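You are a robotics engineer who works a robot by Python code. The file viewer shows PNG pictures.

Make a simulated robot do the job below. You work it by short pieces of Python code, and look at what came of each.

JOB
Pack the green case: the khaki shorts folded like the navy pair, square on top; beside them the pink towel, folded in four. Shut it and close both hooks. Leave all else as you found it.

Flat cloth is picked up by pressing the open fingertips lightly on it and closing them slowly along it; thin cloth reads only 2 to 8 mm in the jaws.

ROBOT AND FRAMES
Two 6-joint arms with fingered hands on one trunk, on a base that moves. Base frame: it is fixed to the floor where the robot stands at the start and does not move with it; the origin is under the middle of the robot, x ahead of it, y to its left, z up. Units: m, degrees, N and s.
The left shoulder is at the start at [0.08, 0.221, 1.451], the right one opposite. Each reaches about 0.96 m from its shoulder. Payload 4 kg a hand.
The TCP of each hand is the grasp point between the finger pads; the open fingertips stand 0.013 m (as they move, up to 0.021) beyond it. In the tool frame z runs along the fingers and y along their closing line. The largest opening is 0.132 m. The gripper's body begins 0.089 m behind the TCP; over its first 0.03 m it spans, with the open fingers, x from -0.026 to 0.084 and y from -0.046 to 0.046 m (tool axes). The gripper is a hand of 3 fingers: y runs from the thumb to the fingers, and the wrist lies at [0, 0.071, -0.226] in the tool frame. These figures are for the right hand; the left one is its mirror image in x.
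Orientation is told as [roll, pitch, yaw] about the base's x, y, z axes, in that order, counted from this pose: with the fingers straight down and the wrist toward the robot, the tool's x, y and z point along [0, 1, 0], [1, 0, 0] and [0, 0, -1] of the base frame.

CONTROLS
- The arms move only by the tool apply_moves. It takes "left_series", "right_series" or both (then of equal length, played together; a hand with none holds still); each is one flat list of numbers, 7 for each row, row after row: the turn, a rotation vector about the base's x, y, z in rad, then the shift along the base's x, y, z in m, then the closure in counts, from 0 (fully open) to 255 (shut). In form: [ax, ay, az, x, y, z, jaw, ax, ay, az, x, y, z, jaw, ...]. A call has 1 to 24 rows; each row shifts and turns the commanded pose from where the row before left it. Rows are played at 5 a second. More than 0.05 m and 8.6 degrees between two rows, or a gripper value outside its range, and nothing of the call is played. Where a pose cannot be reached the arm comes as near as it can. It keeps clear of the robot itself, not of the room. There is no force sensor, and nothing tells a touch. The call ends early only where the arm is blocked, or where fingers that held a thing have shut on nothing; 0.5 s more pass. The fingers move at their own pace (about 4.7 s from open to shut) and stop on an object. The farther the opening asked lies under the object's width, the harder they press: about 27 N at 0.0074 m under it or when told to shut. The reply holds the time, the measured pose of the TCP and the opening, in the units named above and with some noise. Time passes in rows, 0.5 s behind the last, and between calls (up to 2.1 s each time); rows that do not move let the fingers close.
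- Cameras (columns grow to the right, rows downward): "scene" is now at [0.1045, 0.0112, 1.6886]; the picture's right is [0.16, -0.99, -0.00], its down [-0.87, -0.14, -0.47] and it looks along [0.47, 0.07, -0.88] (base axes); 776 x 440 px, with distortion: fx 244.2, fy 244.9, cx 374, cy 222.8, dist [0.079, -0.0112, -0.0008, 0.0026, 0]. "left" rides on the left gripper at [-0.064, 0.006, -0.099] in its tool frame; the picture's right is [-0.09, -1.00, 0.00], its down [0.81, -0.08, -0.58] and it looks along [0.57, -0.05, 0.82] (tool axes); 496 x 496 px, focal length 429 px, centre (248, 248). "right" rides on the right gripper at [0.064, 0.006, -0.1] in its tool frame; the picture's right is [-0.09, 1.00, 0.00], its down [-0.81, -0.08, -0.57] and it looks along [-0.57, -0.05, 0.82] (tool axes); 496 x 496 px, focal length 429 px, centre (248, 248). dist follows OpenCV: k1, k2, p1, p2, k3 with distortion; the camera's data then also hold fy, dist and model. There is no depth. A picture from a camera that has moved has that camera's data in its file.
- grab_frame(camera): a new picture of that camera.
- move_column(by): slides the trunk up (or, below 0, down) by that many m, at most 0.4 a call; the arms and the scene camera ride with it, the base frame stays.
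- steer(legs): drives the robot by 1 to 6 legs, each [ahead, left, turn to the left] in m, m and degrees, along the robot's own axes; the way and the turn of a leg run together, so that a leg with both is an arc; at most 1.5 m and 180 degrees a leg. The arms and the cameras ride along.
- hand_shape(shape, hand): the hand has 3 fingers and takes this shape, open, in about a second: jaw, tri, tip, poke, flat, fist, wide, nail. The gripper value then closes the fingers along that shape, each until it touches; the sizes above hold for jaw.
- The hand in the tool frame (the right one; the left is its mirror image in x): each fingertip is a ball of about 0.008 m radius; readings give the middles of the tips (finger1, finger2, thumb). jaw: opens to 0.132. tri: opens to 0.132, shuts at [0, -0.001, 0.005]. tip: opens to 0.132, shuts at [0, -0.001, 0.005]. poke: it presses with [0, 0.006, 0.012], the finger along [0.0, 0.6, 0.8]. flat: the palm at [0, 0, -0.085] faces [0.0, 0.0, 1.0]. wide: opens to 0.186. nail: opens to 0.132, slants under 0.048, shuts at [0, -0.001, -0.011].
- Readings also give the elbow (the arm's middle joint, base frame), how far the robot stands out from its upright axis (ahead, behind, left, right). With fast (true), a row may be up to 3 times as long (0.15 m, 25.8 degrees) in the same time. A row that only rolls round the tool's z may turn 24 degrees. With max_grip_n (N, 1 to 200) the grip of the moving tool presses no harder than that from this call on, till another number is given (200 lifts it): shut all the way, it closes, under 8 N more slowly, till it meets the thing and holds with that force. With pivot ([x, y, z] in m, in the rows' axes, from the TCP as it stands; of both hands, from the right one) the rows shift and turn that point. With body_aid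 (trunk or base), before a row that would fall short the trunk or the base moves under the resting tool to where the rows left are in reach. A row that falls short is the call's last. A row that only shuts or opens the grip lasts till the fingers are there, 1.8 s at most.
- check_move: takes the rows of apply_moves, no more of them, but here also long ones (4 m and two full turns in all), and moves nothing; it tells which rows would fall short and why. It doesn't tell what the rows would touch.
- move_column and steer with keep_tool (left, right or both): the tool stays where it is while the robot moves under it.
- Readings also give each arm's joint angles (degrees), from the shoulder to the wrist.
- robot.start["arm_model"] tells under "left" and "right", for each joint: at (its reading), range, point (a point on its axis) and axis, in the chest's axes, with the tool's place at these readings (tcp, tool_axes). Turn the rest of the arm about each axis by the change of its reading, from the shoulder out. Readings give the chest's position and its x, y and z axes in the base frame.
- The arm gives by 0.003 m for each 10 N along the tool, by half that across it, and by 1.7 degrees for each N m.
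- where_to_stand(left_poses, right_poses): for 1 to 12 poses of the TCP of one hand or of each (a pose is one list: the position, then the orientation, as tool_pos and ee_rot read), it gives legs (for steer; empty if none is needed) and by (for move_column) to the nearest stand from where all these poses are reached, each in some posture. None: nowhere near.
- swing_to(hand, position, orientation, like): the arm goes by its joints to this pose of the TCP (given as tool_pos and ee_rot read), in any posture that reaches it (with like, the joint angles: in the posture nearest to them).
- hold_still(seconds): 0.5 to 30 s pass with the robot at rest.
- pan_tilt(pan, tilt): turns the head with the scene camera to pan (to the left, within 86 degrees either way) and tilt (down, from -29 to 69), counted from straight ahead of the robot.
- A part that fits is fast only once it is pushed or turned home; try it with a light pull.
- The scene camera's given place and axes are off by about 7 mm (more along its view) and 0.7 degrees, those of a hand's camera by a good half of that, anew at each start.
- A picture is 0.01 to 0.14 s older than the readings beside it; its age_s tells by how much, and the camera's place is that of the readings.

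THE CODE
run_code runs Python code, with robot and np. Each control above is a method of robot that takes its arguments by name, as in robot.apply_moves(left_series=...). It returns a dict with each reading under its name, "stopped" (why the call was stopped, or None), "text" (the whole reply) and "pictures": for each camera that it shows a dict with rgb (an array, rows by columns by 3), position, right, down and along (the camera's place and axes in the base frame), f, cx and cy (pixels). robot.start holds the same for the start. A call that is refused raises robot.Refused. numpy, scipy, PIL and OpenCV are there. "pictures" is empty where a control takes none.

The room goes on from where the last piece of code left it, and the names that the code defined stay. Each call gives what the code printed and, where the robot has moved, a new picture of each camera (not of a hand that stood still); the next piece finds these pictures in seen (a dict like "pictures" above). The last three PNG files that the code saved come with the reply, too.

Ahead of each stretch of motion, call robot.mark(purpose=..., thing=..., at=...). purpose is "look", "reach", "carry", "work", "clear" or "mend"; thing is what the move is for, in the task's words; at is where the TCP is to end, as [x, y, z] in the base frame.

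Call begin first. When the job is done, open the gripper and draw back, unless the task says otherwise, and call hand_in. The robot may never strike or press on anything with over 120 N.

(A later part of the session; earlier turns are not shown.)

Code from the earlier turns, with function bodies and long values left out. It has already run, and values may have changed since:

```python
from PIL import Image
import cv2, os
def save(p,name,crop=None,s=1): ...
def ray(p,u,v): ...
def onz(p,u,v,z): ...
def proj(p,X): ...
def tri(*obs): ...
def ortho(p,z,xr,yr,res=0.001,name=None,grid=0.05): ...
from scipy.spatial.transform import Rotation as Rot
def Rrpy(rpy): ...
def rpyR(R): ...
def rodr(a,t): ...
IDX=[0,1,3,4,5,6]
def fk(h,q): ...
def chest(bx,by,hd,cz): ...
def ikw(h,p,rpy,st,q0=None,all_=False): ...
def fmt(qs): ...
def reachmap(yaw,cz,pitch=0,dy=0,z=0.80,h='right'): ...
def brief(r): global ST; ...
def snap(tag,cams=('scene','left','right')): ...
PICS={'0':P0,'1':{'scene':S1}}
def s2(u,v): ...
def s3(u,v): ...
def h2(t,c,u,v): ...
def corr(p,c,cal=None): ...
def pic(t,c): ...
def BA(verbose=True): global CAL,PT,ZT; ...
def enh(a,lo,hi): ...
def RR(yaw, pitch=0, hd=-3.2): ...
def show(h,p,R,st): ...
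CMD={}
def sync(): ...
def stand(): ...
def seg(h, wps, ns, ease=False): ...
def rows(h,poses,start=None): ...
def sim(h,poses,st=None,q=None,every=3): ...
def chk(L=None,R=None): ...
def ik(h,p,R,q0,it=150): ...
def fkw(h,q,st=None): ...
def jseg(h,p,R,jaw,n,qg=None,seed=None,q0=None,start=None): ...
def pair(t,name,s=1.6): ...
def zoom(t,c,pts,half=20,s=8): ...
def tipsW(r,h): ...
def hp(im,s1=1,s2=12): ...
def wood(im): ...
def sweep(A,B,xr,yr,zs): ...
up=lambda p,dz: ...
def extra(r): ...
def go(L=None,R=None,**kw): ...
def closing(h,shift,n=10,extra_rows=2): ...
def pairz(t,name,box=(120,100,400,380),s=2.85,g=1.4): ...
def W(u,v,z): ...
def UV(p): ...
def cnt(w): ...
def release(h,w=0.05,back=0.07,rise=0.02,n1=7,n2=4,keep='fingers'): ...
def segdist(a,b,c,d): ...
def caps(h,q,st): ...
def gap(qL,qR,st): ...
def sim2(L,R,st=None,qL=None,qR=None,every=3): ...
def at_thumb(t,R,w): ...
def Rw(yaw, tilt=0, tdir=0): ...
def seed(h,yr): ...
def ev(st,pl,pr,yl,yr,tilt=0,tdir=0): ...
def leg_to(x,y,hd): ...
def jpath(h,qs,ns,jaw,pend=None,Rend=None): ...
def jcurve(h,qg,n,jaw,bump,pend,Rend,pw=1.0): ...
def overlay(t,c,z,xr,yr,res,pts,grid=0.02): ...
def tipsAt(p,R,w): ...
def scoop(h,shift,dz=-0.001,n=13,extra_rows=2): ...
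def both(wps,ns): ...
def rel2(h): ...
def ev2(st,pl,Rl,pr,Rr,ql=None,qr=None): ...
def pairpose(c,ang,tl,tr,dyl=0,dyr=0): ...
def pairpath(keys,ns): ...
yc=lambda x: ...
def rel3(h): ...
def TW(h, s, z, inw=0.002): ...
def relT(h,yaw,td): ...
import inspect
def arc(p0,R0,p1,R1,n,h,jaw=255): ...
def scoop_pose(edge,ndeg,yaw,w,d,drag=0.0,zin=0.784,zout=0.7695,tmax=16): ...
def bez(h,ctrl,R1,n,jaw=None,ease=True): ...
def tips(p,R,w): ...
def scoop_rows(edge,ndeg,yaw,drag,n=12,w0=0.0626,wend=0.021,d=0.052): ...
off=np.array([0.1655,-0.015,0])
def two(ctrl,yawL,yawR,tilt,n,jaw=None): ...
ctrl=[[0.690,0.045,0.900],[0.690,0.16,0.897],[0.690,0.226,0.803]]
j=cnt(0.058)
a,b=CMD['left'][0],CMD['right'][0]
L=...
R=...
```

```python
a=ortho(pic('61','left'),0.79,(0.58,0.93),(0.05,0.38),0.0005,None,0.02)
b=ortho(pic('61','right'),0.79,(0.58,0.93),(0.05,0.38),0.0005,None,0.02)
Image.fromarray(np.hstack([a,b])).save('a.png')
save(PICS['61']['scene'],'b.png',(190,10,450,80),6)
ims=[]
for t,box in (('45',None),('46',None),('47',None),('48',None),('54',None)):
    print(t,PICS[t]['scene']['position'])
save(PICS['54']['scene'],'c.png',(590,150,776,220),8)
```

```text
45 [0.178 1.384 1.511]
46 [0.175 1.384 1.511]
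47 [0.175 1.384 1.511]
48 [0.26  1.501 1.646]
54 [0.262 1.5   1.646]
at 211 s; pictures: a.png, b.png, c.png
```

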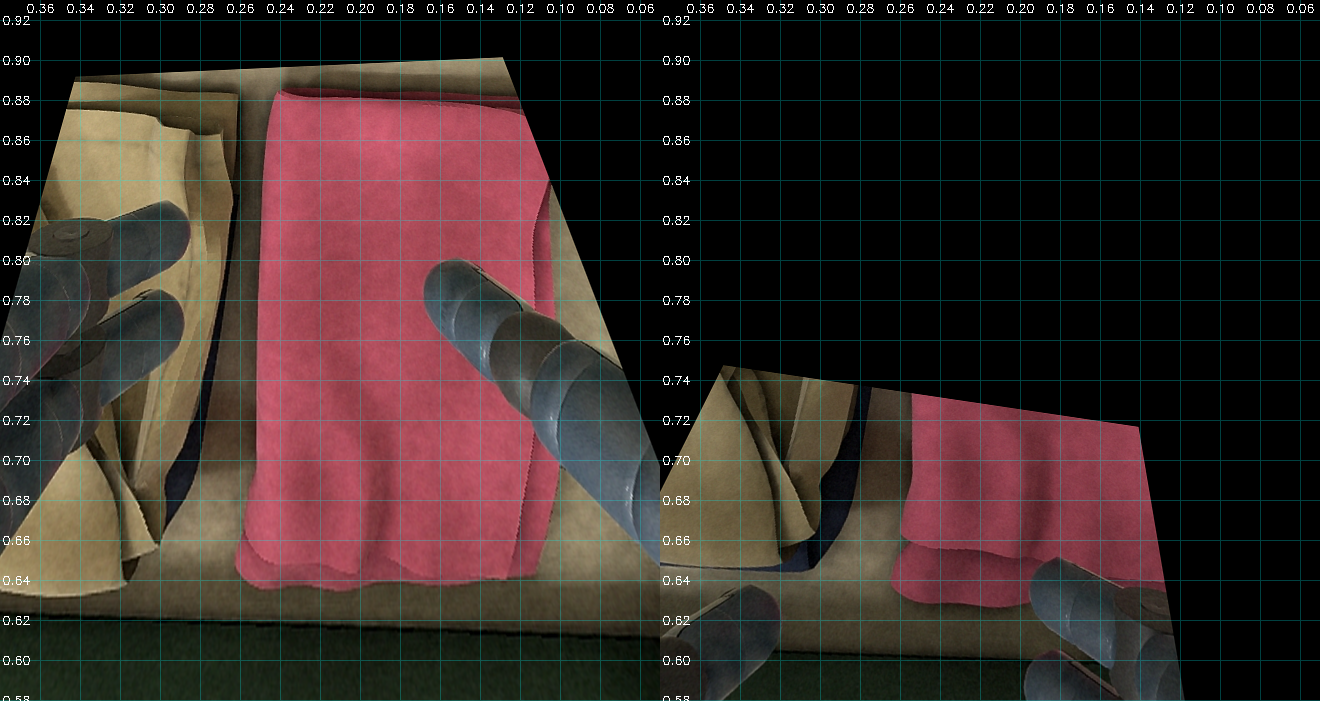

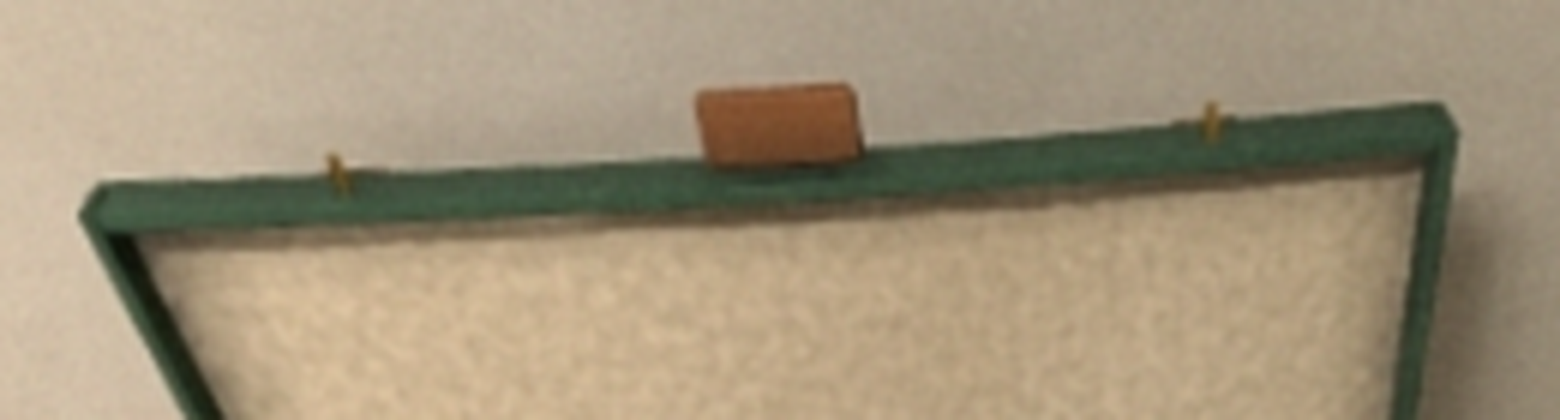

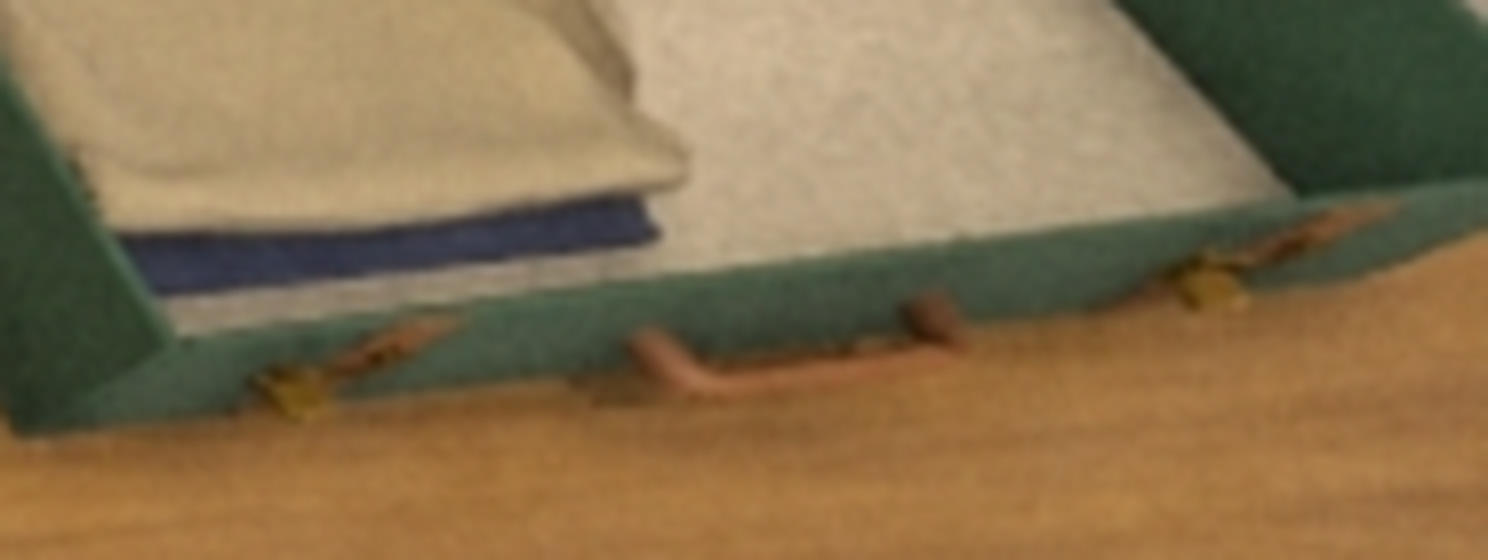

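```python
for t in sorted(PICS,key=int):
    if 'scene' in PICS[t]:
        p=pic(t,'scene');uv=proj(p,np.array([[1.068,0.295,1.258],[0.58,0.51,0.82],[0.565,0.13,0.82]]))
        print(t,np.round(p['position'],3),np.round(p['along'],2),uv.round(0).tolist())
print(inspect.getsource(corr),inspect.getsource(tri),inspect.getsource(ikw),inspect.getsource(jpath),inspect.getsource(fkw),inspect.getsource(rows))
```

```text
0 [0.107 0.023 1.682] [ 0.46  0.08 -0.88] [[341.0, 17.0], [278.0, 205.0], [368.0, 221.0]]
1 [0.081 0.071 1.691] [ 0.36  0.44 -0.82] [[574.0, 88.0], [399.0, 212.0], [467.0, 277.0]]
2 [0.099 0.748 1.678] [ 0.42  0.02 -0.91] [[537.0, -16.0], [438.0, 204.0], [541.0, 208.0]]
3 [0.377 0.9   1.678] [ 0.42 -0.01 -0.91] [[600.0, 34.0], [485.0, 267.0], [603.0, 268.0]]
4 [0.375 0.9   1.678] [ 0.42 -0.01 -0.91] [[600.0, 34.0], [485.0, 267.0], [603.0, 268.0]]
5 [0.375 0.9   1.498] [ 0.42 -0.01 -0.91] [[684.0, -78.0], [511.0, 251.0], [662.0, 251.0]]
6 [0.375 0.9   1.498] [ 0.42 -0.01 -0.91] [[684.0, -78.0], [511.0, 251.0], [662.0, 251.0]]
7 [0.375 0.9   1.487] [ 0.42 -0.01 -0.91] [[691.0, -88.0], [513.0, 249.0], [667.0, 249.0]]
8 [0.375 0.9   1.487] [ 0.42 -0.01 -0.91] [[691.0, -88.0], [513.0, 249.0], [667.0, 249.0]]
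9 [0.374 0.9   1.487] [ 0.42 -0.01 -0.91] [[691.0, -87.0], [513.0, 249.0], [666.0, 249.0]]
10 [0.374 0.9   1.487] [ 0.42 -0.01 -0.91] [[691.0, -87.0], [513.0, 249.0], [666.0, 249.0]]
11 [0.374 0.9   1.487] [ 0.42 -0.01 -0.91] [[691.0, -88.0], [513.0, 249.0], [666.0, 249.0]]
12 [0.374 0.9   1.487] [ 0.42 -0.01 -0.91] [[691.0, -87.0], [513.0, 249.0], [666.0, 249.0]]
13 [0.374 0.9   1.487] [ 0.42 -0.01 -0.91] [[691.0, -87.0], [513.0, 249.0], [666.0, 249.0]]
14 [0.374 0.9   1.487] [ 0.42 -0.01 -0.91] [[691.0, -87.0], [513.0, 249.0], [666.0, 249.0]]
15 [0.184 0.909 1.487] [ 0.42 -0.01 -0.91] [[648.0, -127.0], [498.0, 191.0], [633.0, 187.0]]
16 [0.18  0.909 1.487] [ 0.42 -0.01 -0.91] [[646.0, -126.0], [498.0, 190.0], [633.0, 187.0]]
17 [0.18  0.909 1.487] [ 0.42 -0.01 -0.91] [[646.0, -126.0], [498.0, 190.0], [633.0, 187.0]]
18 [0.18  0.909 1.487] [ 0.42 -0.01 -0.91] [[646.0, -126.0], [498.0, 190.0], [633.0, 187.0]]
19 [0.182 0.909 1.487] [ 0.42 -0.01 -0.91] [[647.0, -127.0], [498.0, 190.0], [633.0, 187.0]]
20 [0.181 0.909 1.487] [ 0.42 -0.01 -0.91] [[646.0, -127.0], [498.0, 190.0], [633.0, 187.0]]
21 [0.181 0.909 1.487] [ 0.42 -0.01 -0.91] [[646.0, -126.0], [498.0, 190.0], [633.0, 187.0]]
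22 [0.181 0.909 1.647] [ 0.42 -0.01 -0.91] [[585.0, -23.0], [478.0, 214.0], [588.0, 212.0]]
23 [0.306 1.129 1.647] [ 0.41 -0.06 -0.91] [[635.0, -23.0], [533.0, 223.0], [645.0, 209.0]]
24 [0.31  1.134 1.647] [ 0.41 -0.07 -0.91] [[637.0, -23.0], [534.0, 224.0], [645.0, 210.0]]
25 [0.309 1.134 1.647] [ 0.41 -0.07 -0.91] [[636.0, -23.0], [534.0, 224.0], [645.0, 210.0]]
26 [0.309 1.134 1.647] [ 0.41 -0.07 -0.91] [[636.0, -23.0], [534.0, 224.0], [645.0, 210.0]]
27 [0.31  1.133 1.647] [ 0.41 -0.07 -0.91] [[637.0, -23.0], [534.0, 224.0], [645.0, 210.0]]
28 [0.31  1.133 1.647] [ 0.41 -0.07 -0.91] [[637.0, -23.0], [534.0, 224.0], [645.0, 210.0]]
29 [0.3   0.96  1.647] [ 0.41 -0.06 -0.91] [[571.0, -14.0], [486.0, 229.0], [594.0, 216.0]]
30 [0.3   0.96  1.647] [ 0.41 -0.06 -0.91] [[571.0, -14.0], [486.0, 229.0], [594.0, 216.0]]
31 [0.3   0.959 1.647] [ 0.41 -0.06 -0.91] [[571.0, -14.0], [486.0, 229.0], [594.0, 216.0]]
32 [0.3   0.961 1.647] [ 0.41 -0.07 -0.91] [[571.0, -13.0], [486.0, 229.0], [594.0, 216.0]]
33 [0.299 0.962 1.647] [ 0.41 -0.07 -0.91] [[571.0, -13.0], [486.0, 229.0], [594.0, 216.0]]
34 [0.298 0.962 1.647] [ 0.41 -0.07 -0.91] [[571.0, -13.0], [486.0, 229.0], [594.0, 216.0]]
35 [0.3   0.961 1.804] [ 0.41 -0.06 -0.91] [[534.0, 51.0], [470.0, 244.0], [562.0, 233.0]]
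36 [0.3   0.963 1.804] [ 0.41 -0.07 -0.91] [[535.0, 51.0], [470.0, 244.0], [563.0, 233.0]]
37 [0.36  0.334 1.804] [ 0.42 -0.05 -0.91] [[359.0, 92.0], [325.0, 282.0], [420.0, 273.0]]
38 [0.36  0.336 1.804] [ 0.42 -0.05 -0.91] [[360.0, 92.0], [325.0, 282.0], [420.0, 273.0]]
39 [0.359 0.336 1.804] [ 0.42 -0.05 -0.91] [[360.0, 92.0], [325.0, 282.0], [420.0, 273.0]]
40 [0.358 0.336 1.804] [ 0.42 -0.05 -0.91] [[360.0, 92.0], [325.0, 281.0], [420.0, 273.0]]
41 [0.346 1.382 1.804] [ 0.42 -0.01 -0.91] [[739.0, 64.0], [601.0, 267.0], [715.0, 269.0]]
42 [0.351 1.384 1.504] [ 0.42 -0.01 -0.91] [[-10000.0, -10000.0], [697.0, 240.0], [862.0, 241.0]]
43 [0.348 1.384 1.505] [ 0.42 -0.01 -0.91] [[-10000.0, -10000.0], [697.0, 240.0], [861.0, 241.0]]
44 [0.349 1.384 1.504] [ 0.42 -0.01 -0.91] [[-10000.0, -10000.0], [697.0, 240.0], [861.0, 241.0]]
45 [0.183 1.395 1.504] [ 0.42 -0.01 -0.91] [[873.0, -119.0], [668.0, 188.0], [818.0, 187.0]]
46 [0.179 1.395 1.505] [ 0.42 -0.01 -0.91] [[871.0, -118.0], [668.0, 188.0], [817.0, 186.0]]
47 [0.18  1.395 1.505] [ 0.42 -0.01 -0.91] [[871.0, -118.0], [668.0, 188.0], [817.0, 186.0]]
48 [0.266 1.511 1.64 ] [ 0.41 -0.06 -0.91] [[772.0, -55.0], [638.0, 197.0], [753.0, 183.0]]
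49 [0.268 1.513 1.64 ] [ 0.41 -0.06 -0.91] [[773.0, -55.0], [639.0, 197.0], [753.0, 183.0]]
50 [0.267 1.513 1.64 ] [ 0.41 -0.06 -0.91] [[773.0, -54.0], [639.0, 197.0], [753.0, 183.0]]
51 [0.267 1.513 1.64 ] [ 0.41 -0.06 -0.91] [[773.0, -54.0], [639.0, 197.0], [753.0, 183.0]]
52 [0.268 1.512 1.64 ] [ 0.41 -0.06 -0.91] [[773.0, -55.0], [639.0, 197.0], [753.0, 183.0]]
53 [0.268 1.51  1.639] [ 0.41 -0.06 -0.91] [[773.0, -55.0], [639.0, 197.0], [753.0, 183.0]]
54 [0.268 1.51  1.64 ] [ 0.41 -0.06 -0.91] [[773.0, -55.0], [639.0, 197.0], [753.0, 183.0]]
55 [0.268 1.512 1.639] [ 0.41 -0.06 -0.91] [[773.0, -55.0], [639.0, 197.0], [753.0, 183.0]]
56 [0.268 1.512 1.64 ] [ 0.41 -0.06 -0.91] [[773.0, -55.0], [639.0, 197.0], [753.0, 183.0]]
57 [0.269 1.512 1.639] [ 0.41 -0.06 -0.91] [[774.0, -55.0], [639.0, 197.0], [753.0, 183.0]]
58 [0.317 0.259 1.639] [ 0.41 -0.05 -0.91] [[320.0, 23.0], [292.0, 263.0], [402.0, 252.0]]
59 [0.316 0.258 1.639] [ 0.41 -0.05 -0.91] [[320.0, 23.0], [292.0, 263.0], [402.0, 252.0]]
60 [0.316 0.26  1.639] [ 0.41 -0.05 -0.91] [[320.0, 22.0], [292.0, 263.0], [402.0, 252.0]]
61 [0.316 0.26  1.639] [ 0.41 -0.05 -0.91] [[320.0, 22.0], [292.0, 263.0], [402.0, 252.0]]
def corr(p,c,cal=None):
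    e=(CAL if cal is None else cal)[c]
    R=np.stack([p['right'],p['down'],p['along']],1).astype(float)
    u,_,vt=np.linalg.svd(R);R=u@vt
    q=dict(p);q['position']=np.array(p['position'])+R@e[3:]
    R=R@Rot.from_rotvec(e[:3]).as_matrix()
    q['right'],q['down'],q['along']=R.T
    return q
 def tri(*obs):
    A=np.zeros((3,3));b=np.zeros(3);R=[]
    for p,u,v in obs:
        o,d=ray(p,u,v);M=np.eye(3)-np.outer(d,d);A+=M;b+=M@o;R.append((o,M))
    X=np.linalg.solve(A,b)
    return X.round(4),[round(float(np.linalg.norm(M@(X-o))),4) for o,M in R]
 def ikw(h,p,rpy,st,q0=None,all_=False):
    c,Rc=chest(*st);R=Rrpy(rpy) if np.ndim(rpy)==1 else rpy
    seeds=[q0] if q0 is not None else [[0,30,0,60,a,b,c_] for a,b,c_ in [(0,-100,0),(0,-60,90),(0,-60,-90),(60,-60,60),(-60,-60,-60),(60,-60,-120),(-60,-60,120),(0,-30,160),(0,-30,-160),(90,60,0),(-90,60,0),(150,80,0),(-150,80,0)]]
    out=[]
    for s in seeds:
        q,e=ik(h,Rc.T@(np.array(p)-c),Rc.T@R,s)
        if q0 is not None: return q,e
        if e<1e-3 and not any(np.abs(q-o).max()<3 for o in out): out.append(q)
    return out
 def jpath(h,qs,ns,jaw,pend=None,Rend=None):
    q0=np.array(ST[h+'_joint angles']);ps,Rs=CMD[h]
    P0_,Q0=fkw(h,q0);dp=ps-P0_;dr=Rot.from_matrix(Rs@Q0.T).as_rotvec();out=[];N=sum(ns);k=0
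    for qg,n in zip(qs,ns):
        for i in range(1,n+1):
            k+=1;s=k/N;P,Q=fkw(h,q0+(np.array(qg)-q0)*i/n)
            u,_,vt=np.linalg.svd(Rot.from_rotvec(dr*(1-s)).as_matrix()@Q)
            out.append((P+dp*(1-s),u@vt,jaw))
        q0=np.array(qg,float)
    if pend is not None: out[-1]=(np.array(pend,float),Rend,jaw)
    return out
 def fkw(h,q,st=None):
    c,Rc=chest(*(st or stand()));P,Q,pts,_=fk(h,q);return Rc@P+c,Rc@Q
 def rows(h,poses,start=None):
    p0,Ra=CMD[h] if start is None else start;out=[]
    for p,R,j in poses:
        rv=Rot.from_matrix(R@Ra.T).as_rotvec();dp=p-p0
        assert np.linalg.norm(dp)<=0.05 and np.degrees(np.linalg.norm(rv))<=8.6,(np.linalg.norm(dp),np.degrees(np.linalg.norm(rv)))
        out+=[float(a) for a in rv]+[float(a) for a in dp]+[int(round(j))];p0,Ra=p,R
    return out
at 211 s; pictures: none, as the robot has not moved
```

```python
def crop(t,c,P,half=30,s=8):
    p=pic(t,c);u,v=proj(p,np.array([P]))[0];x0,y0=int(round(u))-half,int(round(v))-half
    im=Image.fromarray(p['rgb']).crop((x0,y0,x0+2*half,y0+2*half)).resize((2*half*s,)*2,Image.BICUBIC);im=np.array(im)
    for k in range(0,2*half):
        if (x0+k)%10==0: cv2.line(im,(k*s+s//2,0),(k*s+s//2,8),(0,255,255),1);cv2.putText(im,str(x0+k),(k*s-10,20),0,0.4,(0,255,255),1)
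        if (y0+k)%10==0: cv2.line(im,(0,k*s+s//2),(8,k*s+s//2),(0,255,255),1);cv2.putText(im,str(y0+k),(10,k*s+8),0,0.4,(0,255,255),1)
    cv2.putText(im,t+c[0],(2*half*s-50,2*half*s-8),0,0.6,(255,255,0),2)
    return im,(x0,y0,s)
def sheet(items,name,cols=3):
    ims=[];info={}
    for it in items:
        im,i=crop(*it);ims.append(im);info[it[0]+it[1][0]]=i;print(it[0],it[1],i)
    while len(ims)%cols: ims.append(np.zeros_like(ims[0]))
    Image.fromarray(np.vstack([np.hstack(ims[i:i+cols]) for i in range(0,len(ims),cols)])).save(name);return info
T=[1.068,0.295,1.25]
sheet([(t,'scene',T,25,10) for t in ('61','40','36','41','3','1')],'a.png')
save(PICS['41']['scene'],'b.png',(560,20,776,300),4)
save(PICS['40']['scene'],'c.png',(250,70,480,310),4)
```

```text
61 scene (296, 1, 10)
40 scene (335, 69, 10)
36 scene (508, 29, 10)
41 scene (710, 42, 10)
3 scene (573, 12, 10)
1 scene (547, 66, 10)
at 211 s; pictures: a.png, b.png, c.png
```

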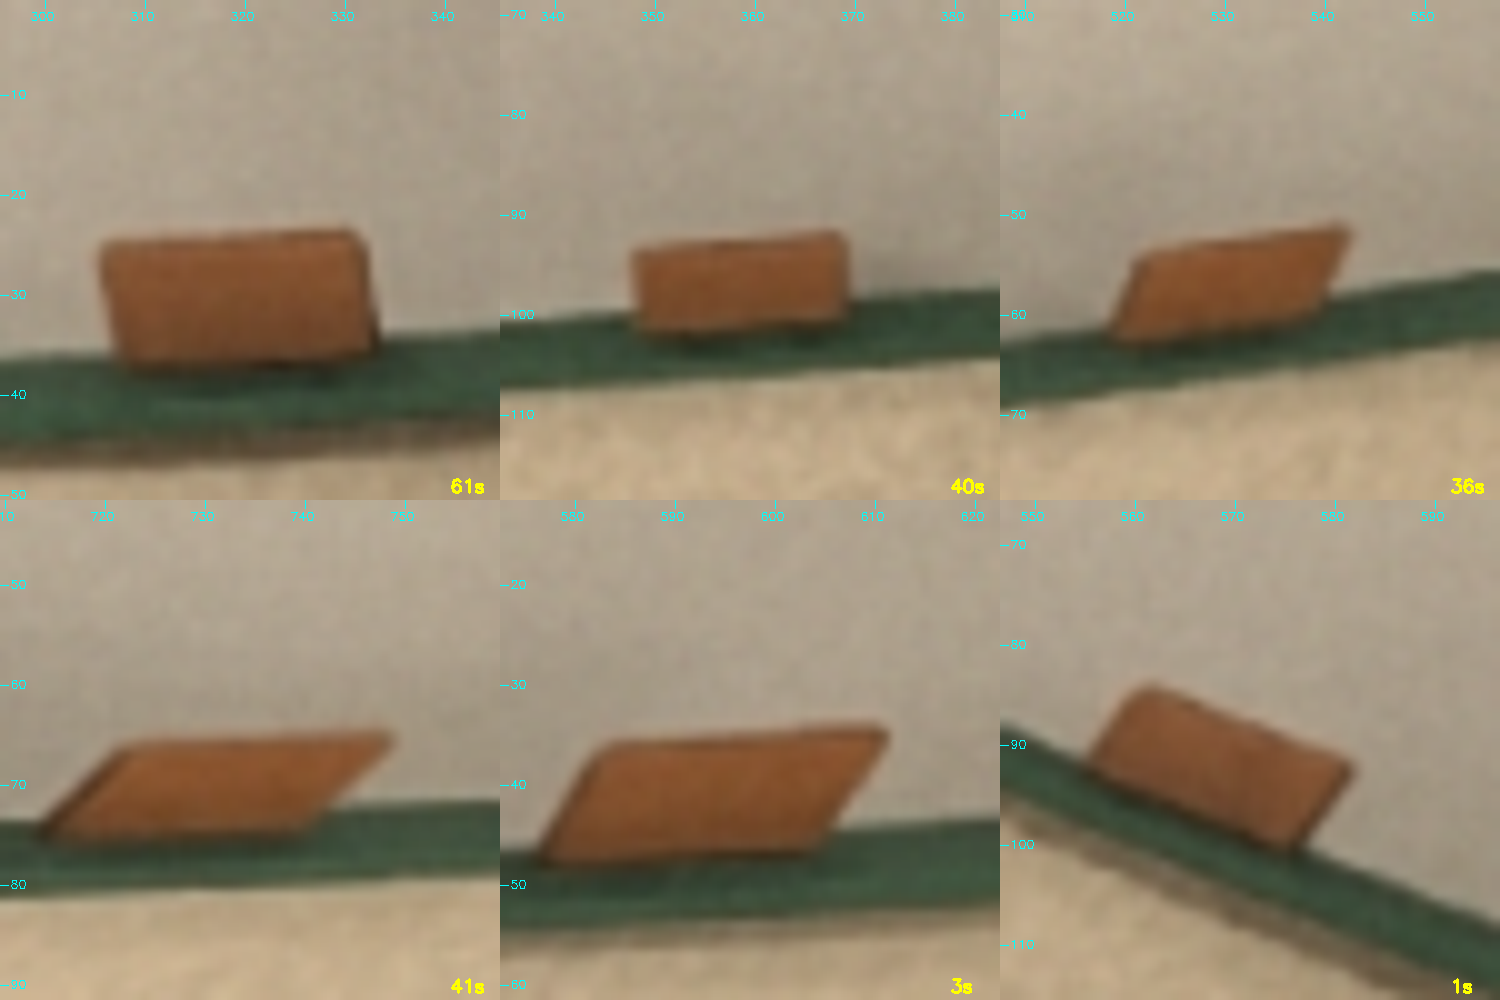

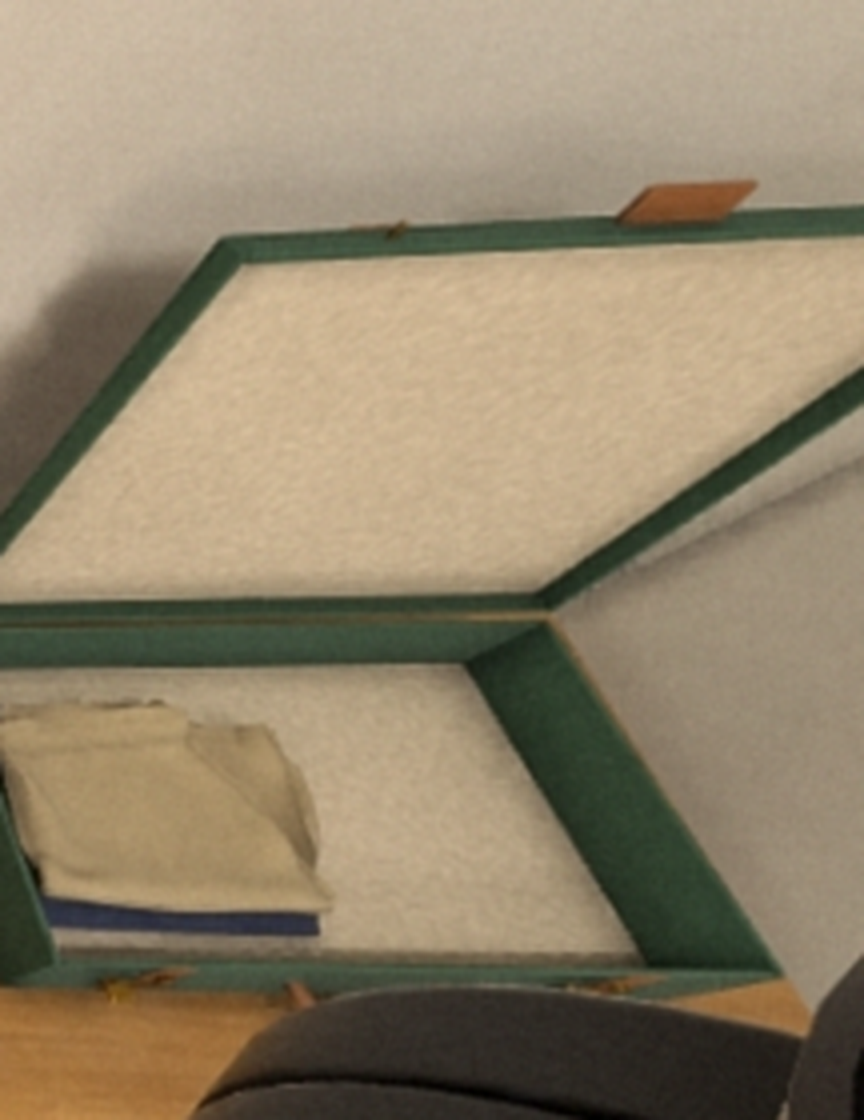

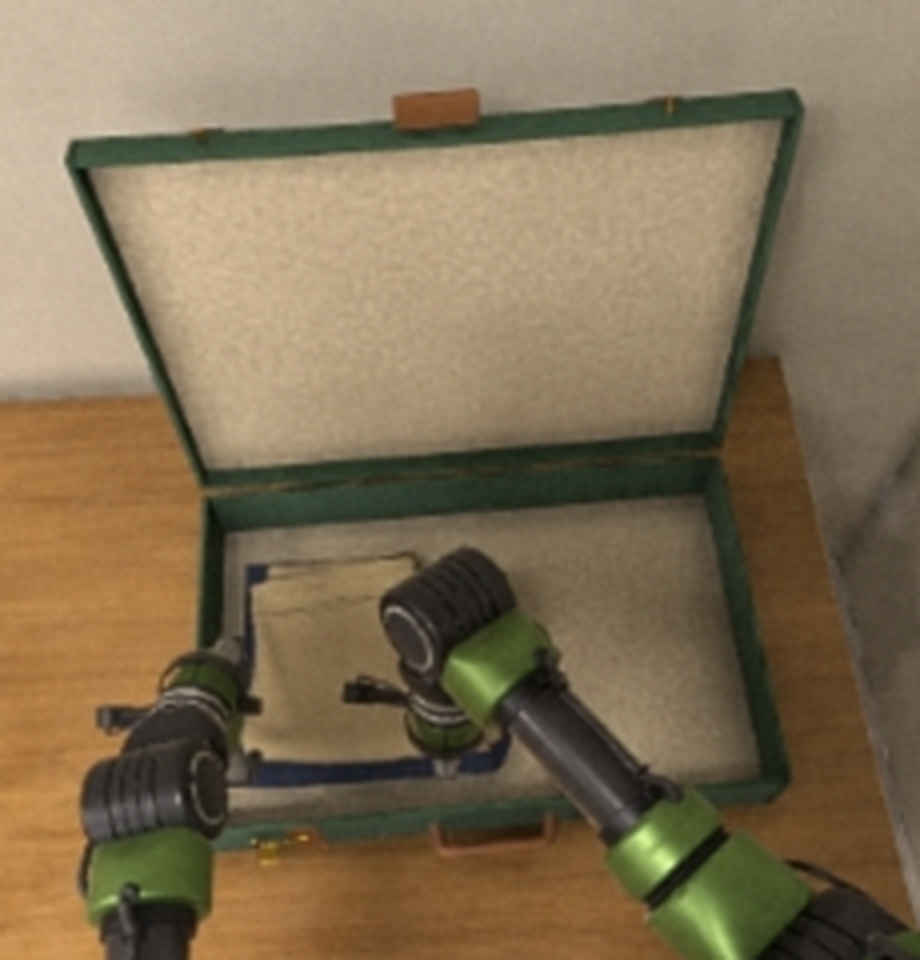

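```python
org={'61':(296,1,0,0),'40':(335,69,500,0),'36':(508,29,1000,0),'41':(710,42,0,500),'3':(573,12,500,500),'1':(547,66,1000,500)}
ob={'61':[(100,247),(365,236),(118,370),(372,357)],'40':[(632,254),(845,239),(638,334),(846,322)],'36':[(1138,259),(1355,231),(1113,345),(1322,318)],'41':[(130,750),(398,738),(48,845),(308,833)],'3':[(607,748),(891,730),(550,868),(820,848)],'1':[(1140,688),(1347,771),(1087,768),(1293,851)]}
TAB=[]
for k,nm in enumerate(('TL','TR','BL','BR')):
    o=[(pic(t,'scene'),org[t][0]+(ob[t][k][0]-org[t][2])/10-0.5,org[t][1]+(ob[t][k][1]-org[t][3])/10-0.5) for t in org]
    X,e=tri(*o);TAB.append(X);print(nm,X,e)
sheet([(t,'scene',[0.99,0.595,0.85],20,12) for t in ('61','40','36','41','54','3')],'a.png')
sheet([(t,'scene',[0.965,0.0,0.85],20,12) for t in ('61','40','36','41','54','3')],'b.png')
sheet([(t,'scene',[1.069,0.598,1.235],20,12) for t in ('61','40','36','41','1','3')],'c.png')
```

```text
TL [1.069 0.334 1.254] [0.0013, 0.0006, 0.0016, 0.0003, 0.001, 0.0013]
TR [1.064 0.267 1.255] [0.002, 0.0011, 0.0003, 0.0004, 0.001, 0.0027]
BL [1.06  0.335 1.232] [0.0004, 0.0004, 0.0009, 0.0007, 0.0011, 0.0009]
BR [1.056 0.268 1.233] [0.0008, 0.0004, 0.0008, 0.0003, 0.0012, 0.0008]
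61 scene (247, 144, 12)
40 scene (281, 172, 12)
36 scene (406, 145, 12)
41 scene (526, 156, 12)
54 scene (544, 92, 12)
3 scene (423, 147, 12)
61 scene (396, 131, 12)
40 scene (411, 162, 12)
36 scene (532, 128, 12)
41 scene (679, 153, 12)
54 scene (697, 71, 12)
3 scene (580, 143, 12)
61 scene (182, 21, 12)
40 scene (246, 86, 12)
36 scene (422, 53, 12)
41 scene (600, 60, 12)
1 scene (468, 44, 12)
3 scene (455, 34, 12)
at 211 s; pictures: a.png, b.png, c.png
```

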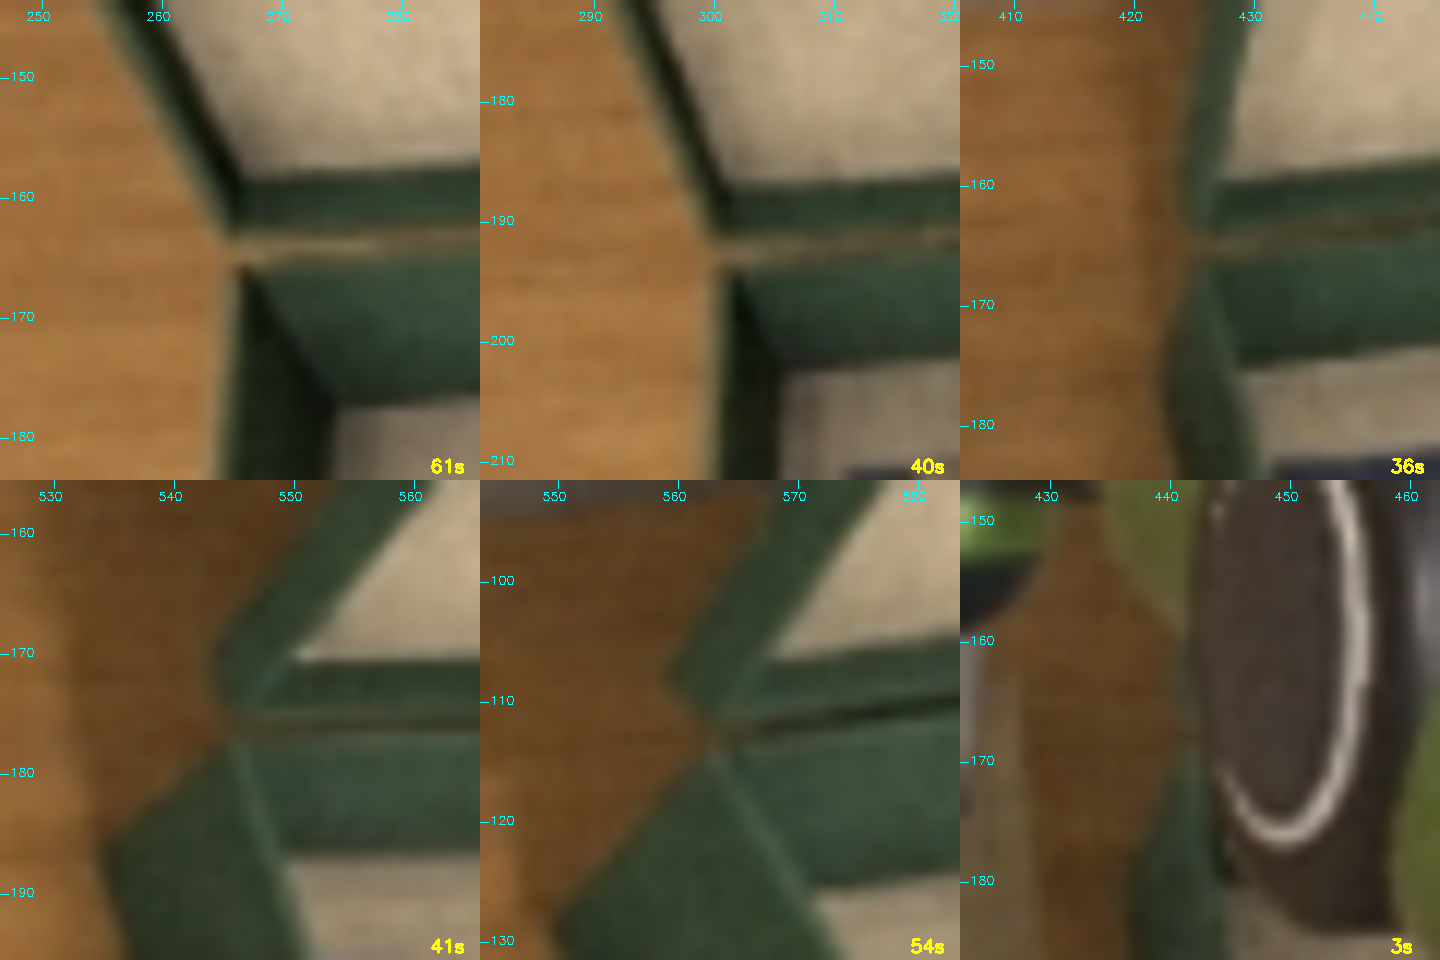

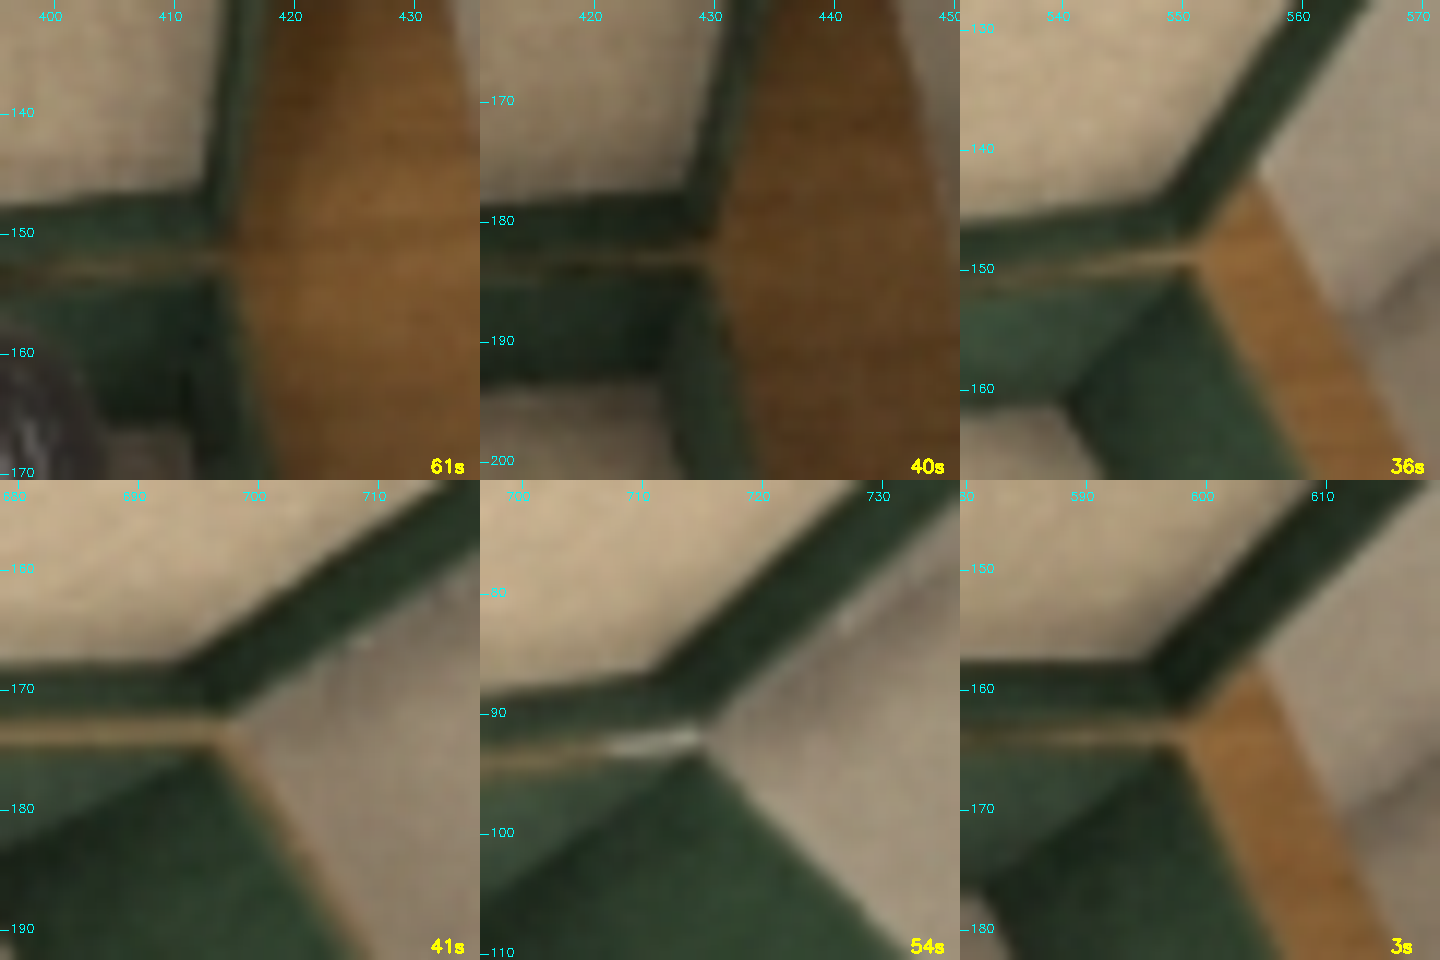

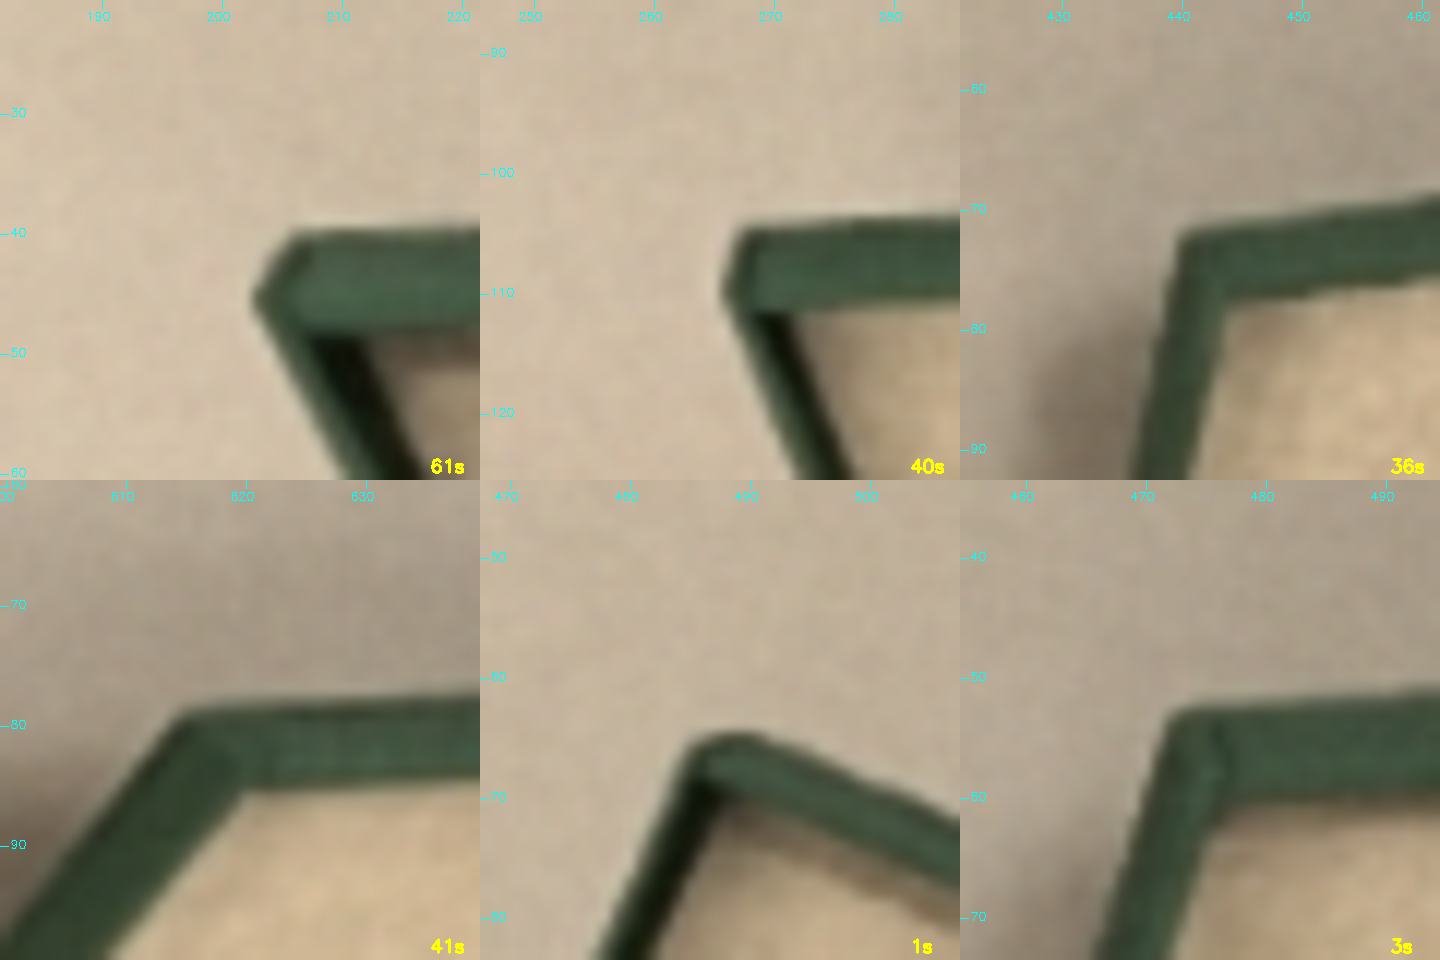

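```python
def tri_sheet(orgs,pts,s=12,w=480):
    o=[]
    for i,((t,x0,y0),p) in enumerate(zip(orgs,pts)):
        if p is None: continue
        o.append((pic(t,'scene'),x0+(p[0]-(i%3)*w)/s-0.5,y0+(p[1]-(i//3)*w)/s-0.5))
    return tri(*o)
oa=[('61',247,144),('40',281,172),('36',406,145),('41',526,156),('54',544,92),('3',423,147)]
ob_=[('61',396,131),('40',411,162),('36',532,128),('41',679,153),('54',697,71),('3',580,143)]
oc=[('61',182,21),('40',246,86),('36',422,53),('41',600,60),('1',468,44),('3',455,34)]
HL=tri_sheet(oa,[(232,252),(710,255),(1197,248),(238,724),(715,738),None]);print('hinge L',HL)
HR=tri_sheet(ob_,[(228,255),(708,252),(1195,255),(222,730),(700,738),(1183,733)]);print('hinge R',HR)
print('floor far-left',tri_sheet(oa,[(335,405),(782,372),(1238,372),(285,853),(815,890),None]))
print('floor far-right',tri_sheet(ob_,[(190,425),(660,380),(1060,403),None,None,(980,890)]))
print('lid inner rim corner',tri_sheet(oc,[(305,340),(748,315),(1225,303),(243,793),(693,778),(1215,810)]))
print('lid back top corner',tri_sheet(oc,[(295,232),(738,228),(1178,232),(180,712),None,(1172,712)]))
print('case near-left top (hand cam pic2)',onz(pic('2','right'),197/2,255/2,0.845))
```

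```text
hinge L (array([0.988, 0.601, 0.85 ]), [0.0015, 0.0015, 0.0003, 0.0013, 0.0009])
hinge R (array([0.965, 0.007, 0.849]), [0.0003, 0.0005, 0.0007, 0.0005, 0.0001, 0.0005])
floor far-left (array([0.944, 0.581, 0.825]), [0.0054, 0.0045, 0.0099, 0.0037, 0.0108])
floor far-right (array([0.959, 0.011, 0.768]), [0.0016, 0.0016, 0.0006, 0.0017])
lid inner rim corner (array([1.056, 0.594, 1.225]), [0.0021, 0.0005, 0.0018, 0.001, 0.0016, 0.0009])
lid back top corner (array([1.089, 0.598, 1.225]), [0.001, 0.0008, 0.0008, 0.0006, 0.0004])
case near-left top (hand cam pic2) [0.597 0.613 0.845]
at 211 s; pictures: none, as the robot has not moved
```

```python
ang=np.radians(-2.3);CX=np.array([np.cos(ang),np.sin(ang),0]);CY=np.array([-np.sin(ang),np.cos(ang),0]);CZ=np.array([0,0,1.])
H0=np.array([0.9765,0.304,0.85])
def lidax(th):
    t=np.radians(th);return -CX*np.cos(t)+CZ*np.sin(t),CX*np.sin(t)+CZ*np.cos(t)
def lidpose(th,s,lam,phi,r=0.405,hn=0.0165,dy=0.0):
    u,n=lidax(th);z=-u*np.cos(np.radians(lam))-CY*np.sin(np.radians(lam));y=s*n;x=np.cross(y,z)
    R=np.stack([x,y,z],1);R=Rot.from_rotvec(-CY*np.radians(phi)).as_matrix()@R
    return H0+u*r+n*hn+CY*dy-0.0045*R[:,2],R
print(lidpose(100,1,0,20)[1][:,2], lidpose(100,1,0,0)[0], lidpose(0,1,0,0)[0])
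s0=stand()
for h,lams in (('left',(0,20,35,50)),('right',(0,-20,-35,-50))):
  for s in (1,-1):
    for lam in lams:
        out=[]
        for th,phi in ((100,18),(50,0),(0,-18)):
            p,Rm=lidpose(th,s,lam,phi);sol=ikw(h,p,Rm,s0)
            out.append([np.round(q[IDX]).astype(int).tolist() for q in sol if q[3]>10])
        print(h,s,lam,*out,sep=' | ')
```

```text
[ 0.174 -0.007 -0.985] [1.064 0.3   1.25 ] [0.567 0.32  0.866]
left | 1 | 0 | [] | [] | [[-64, -35, 119, -31, -74, 77], [-64, -35, 119, 149, 74, -103]]
left | 1 | 20 | [] | [] | [[-38, -45, 121, -13, -45, 34]]
left | 1 | 35 | [] | [] | [[1, -44, 120, 31, -51, -39], [1, -44, 120, -149, 51, 141]]
left | 1 | 50 | [] | [] | [[22, -37, 115, 41, -75, -69], [22, -37, 115, -139, 75, 110]]
left | -1 | 0 | [[-6, 65, 62, -9, -80, -170]] | [] | [[-82, -28, 91, -111, -98, -64], [-81, -28, 91, 69, 98, 116]]
left | -1 | 20 | [[1, 62, 66, 11, -78, -166]] | [] | [[-67, -37, 93, 52, 78, 142], [-67, -37, 93, -128, -78, -38]]
left | -1 | 35 | [[6, 60, 67, 27, -74, -163], [6, 60, 67, -153, 74, 17]] | [] | [[-4, -39, 92, 161, -64, 28], [-4, -39, 92, -19, 64, -152]]
left | -1 | 50 | [[9, 57, 64, 42, -68, -163], [9, 57, 64, -138, 68, 17]] | [[14, -9, 142, -124, 57, -2]] | [[30, -32, 87, 126, -87, 63], [29, -32, 87, -53, 87, -117]]
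right | 1 | 0 | [] | [] | [[-78, -10, 102, -31, -82, 74], [-78, -10, 102, 149, 82, -106]]
right | 1 | -20 | [] | [] | [[-70, -20, 109, -21, -62, 51], [-70, -20, 109, 159, 62, -129]]
right | 1 | -35 | [] | [] | [[-57, -25, 111, -2, -50, 21]]
right | 1 | -50 | [] | [] | [[-41, -25, 109, 25, -51, -19], [-41, -25, 109, -155, 51, 161]]
right | -1 | 0 | [] | [[-56, 17, 124, -52, -75, -150], [-56, 17, 124, 128, 75, 30]] | [[-86, -6, 74, 66, 89, 114], [-86, -6, 74, -114, -89, -66]]
right | -1 | -20 | [[-24, 87, 12, 2, -48, -157]] | [[-47, 9, 132, -28, -63, -148], [-47, 9, 132, 152, 63, 32]] | [[-79, -16, 82, 54, 72, 133], [-79, -16, 82, -126, -72, -47]]
right | -1 | -35 | [[-20, 76, 32, 19, -53, -159], [-20, 76, 32, -161, 53, 21]] | [[-37, 5, 134, -6, -53, -150]] | [[-67, -21, 84, 34, 60, 158], [-67, -21, 84, -146, -60, -22]]
right | -1 | -50 | [[-16, 71, 35, 37, -49, -163], [-16, 71, 35, -143, 49, 17]] | [[-28, 2, 131, 21, -42, -159], [-28, 2, 131, -159, 42, 21]] | [[-49, -21, 82, 2, 57, -166]]
at 211 s; pictures: none, as the robot has not moved
```

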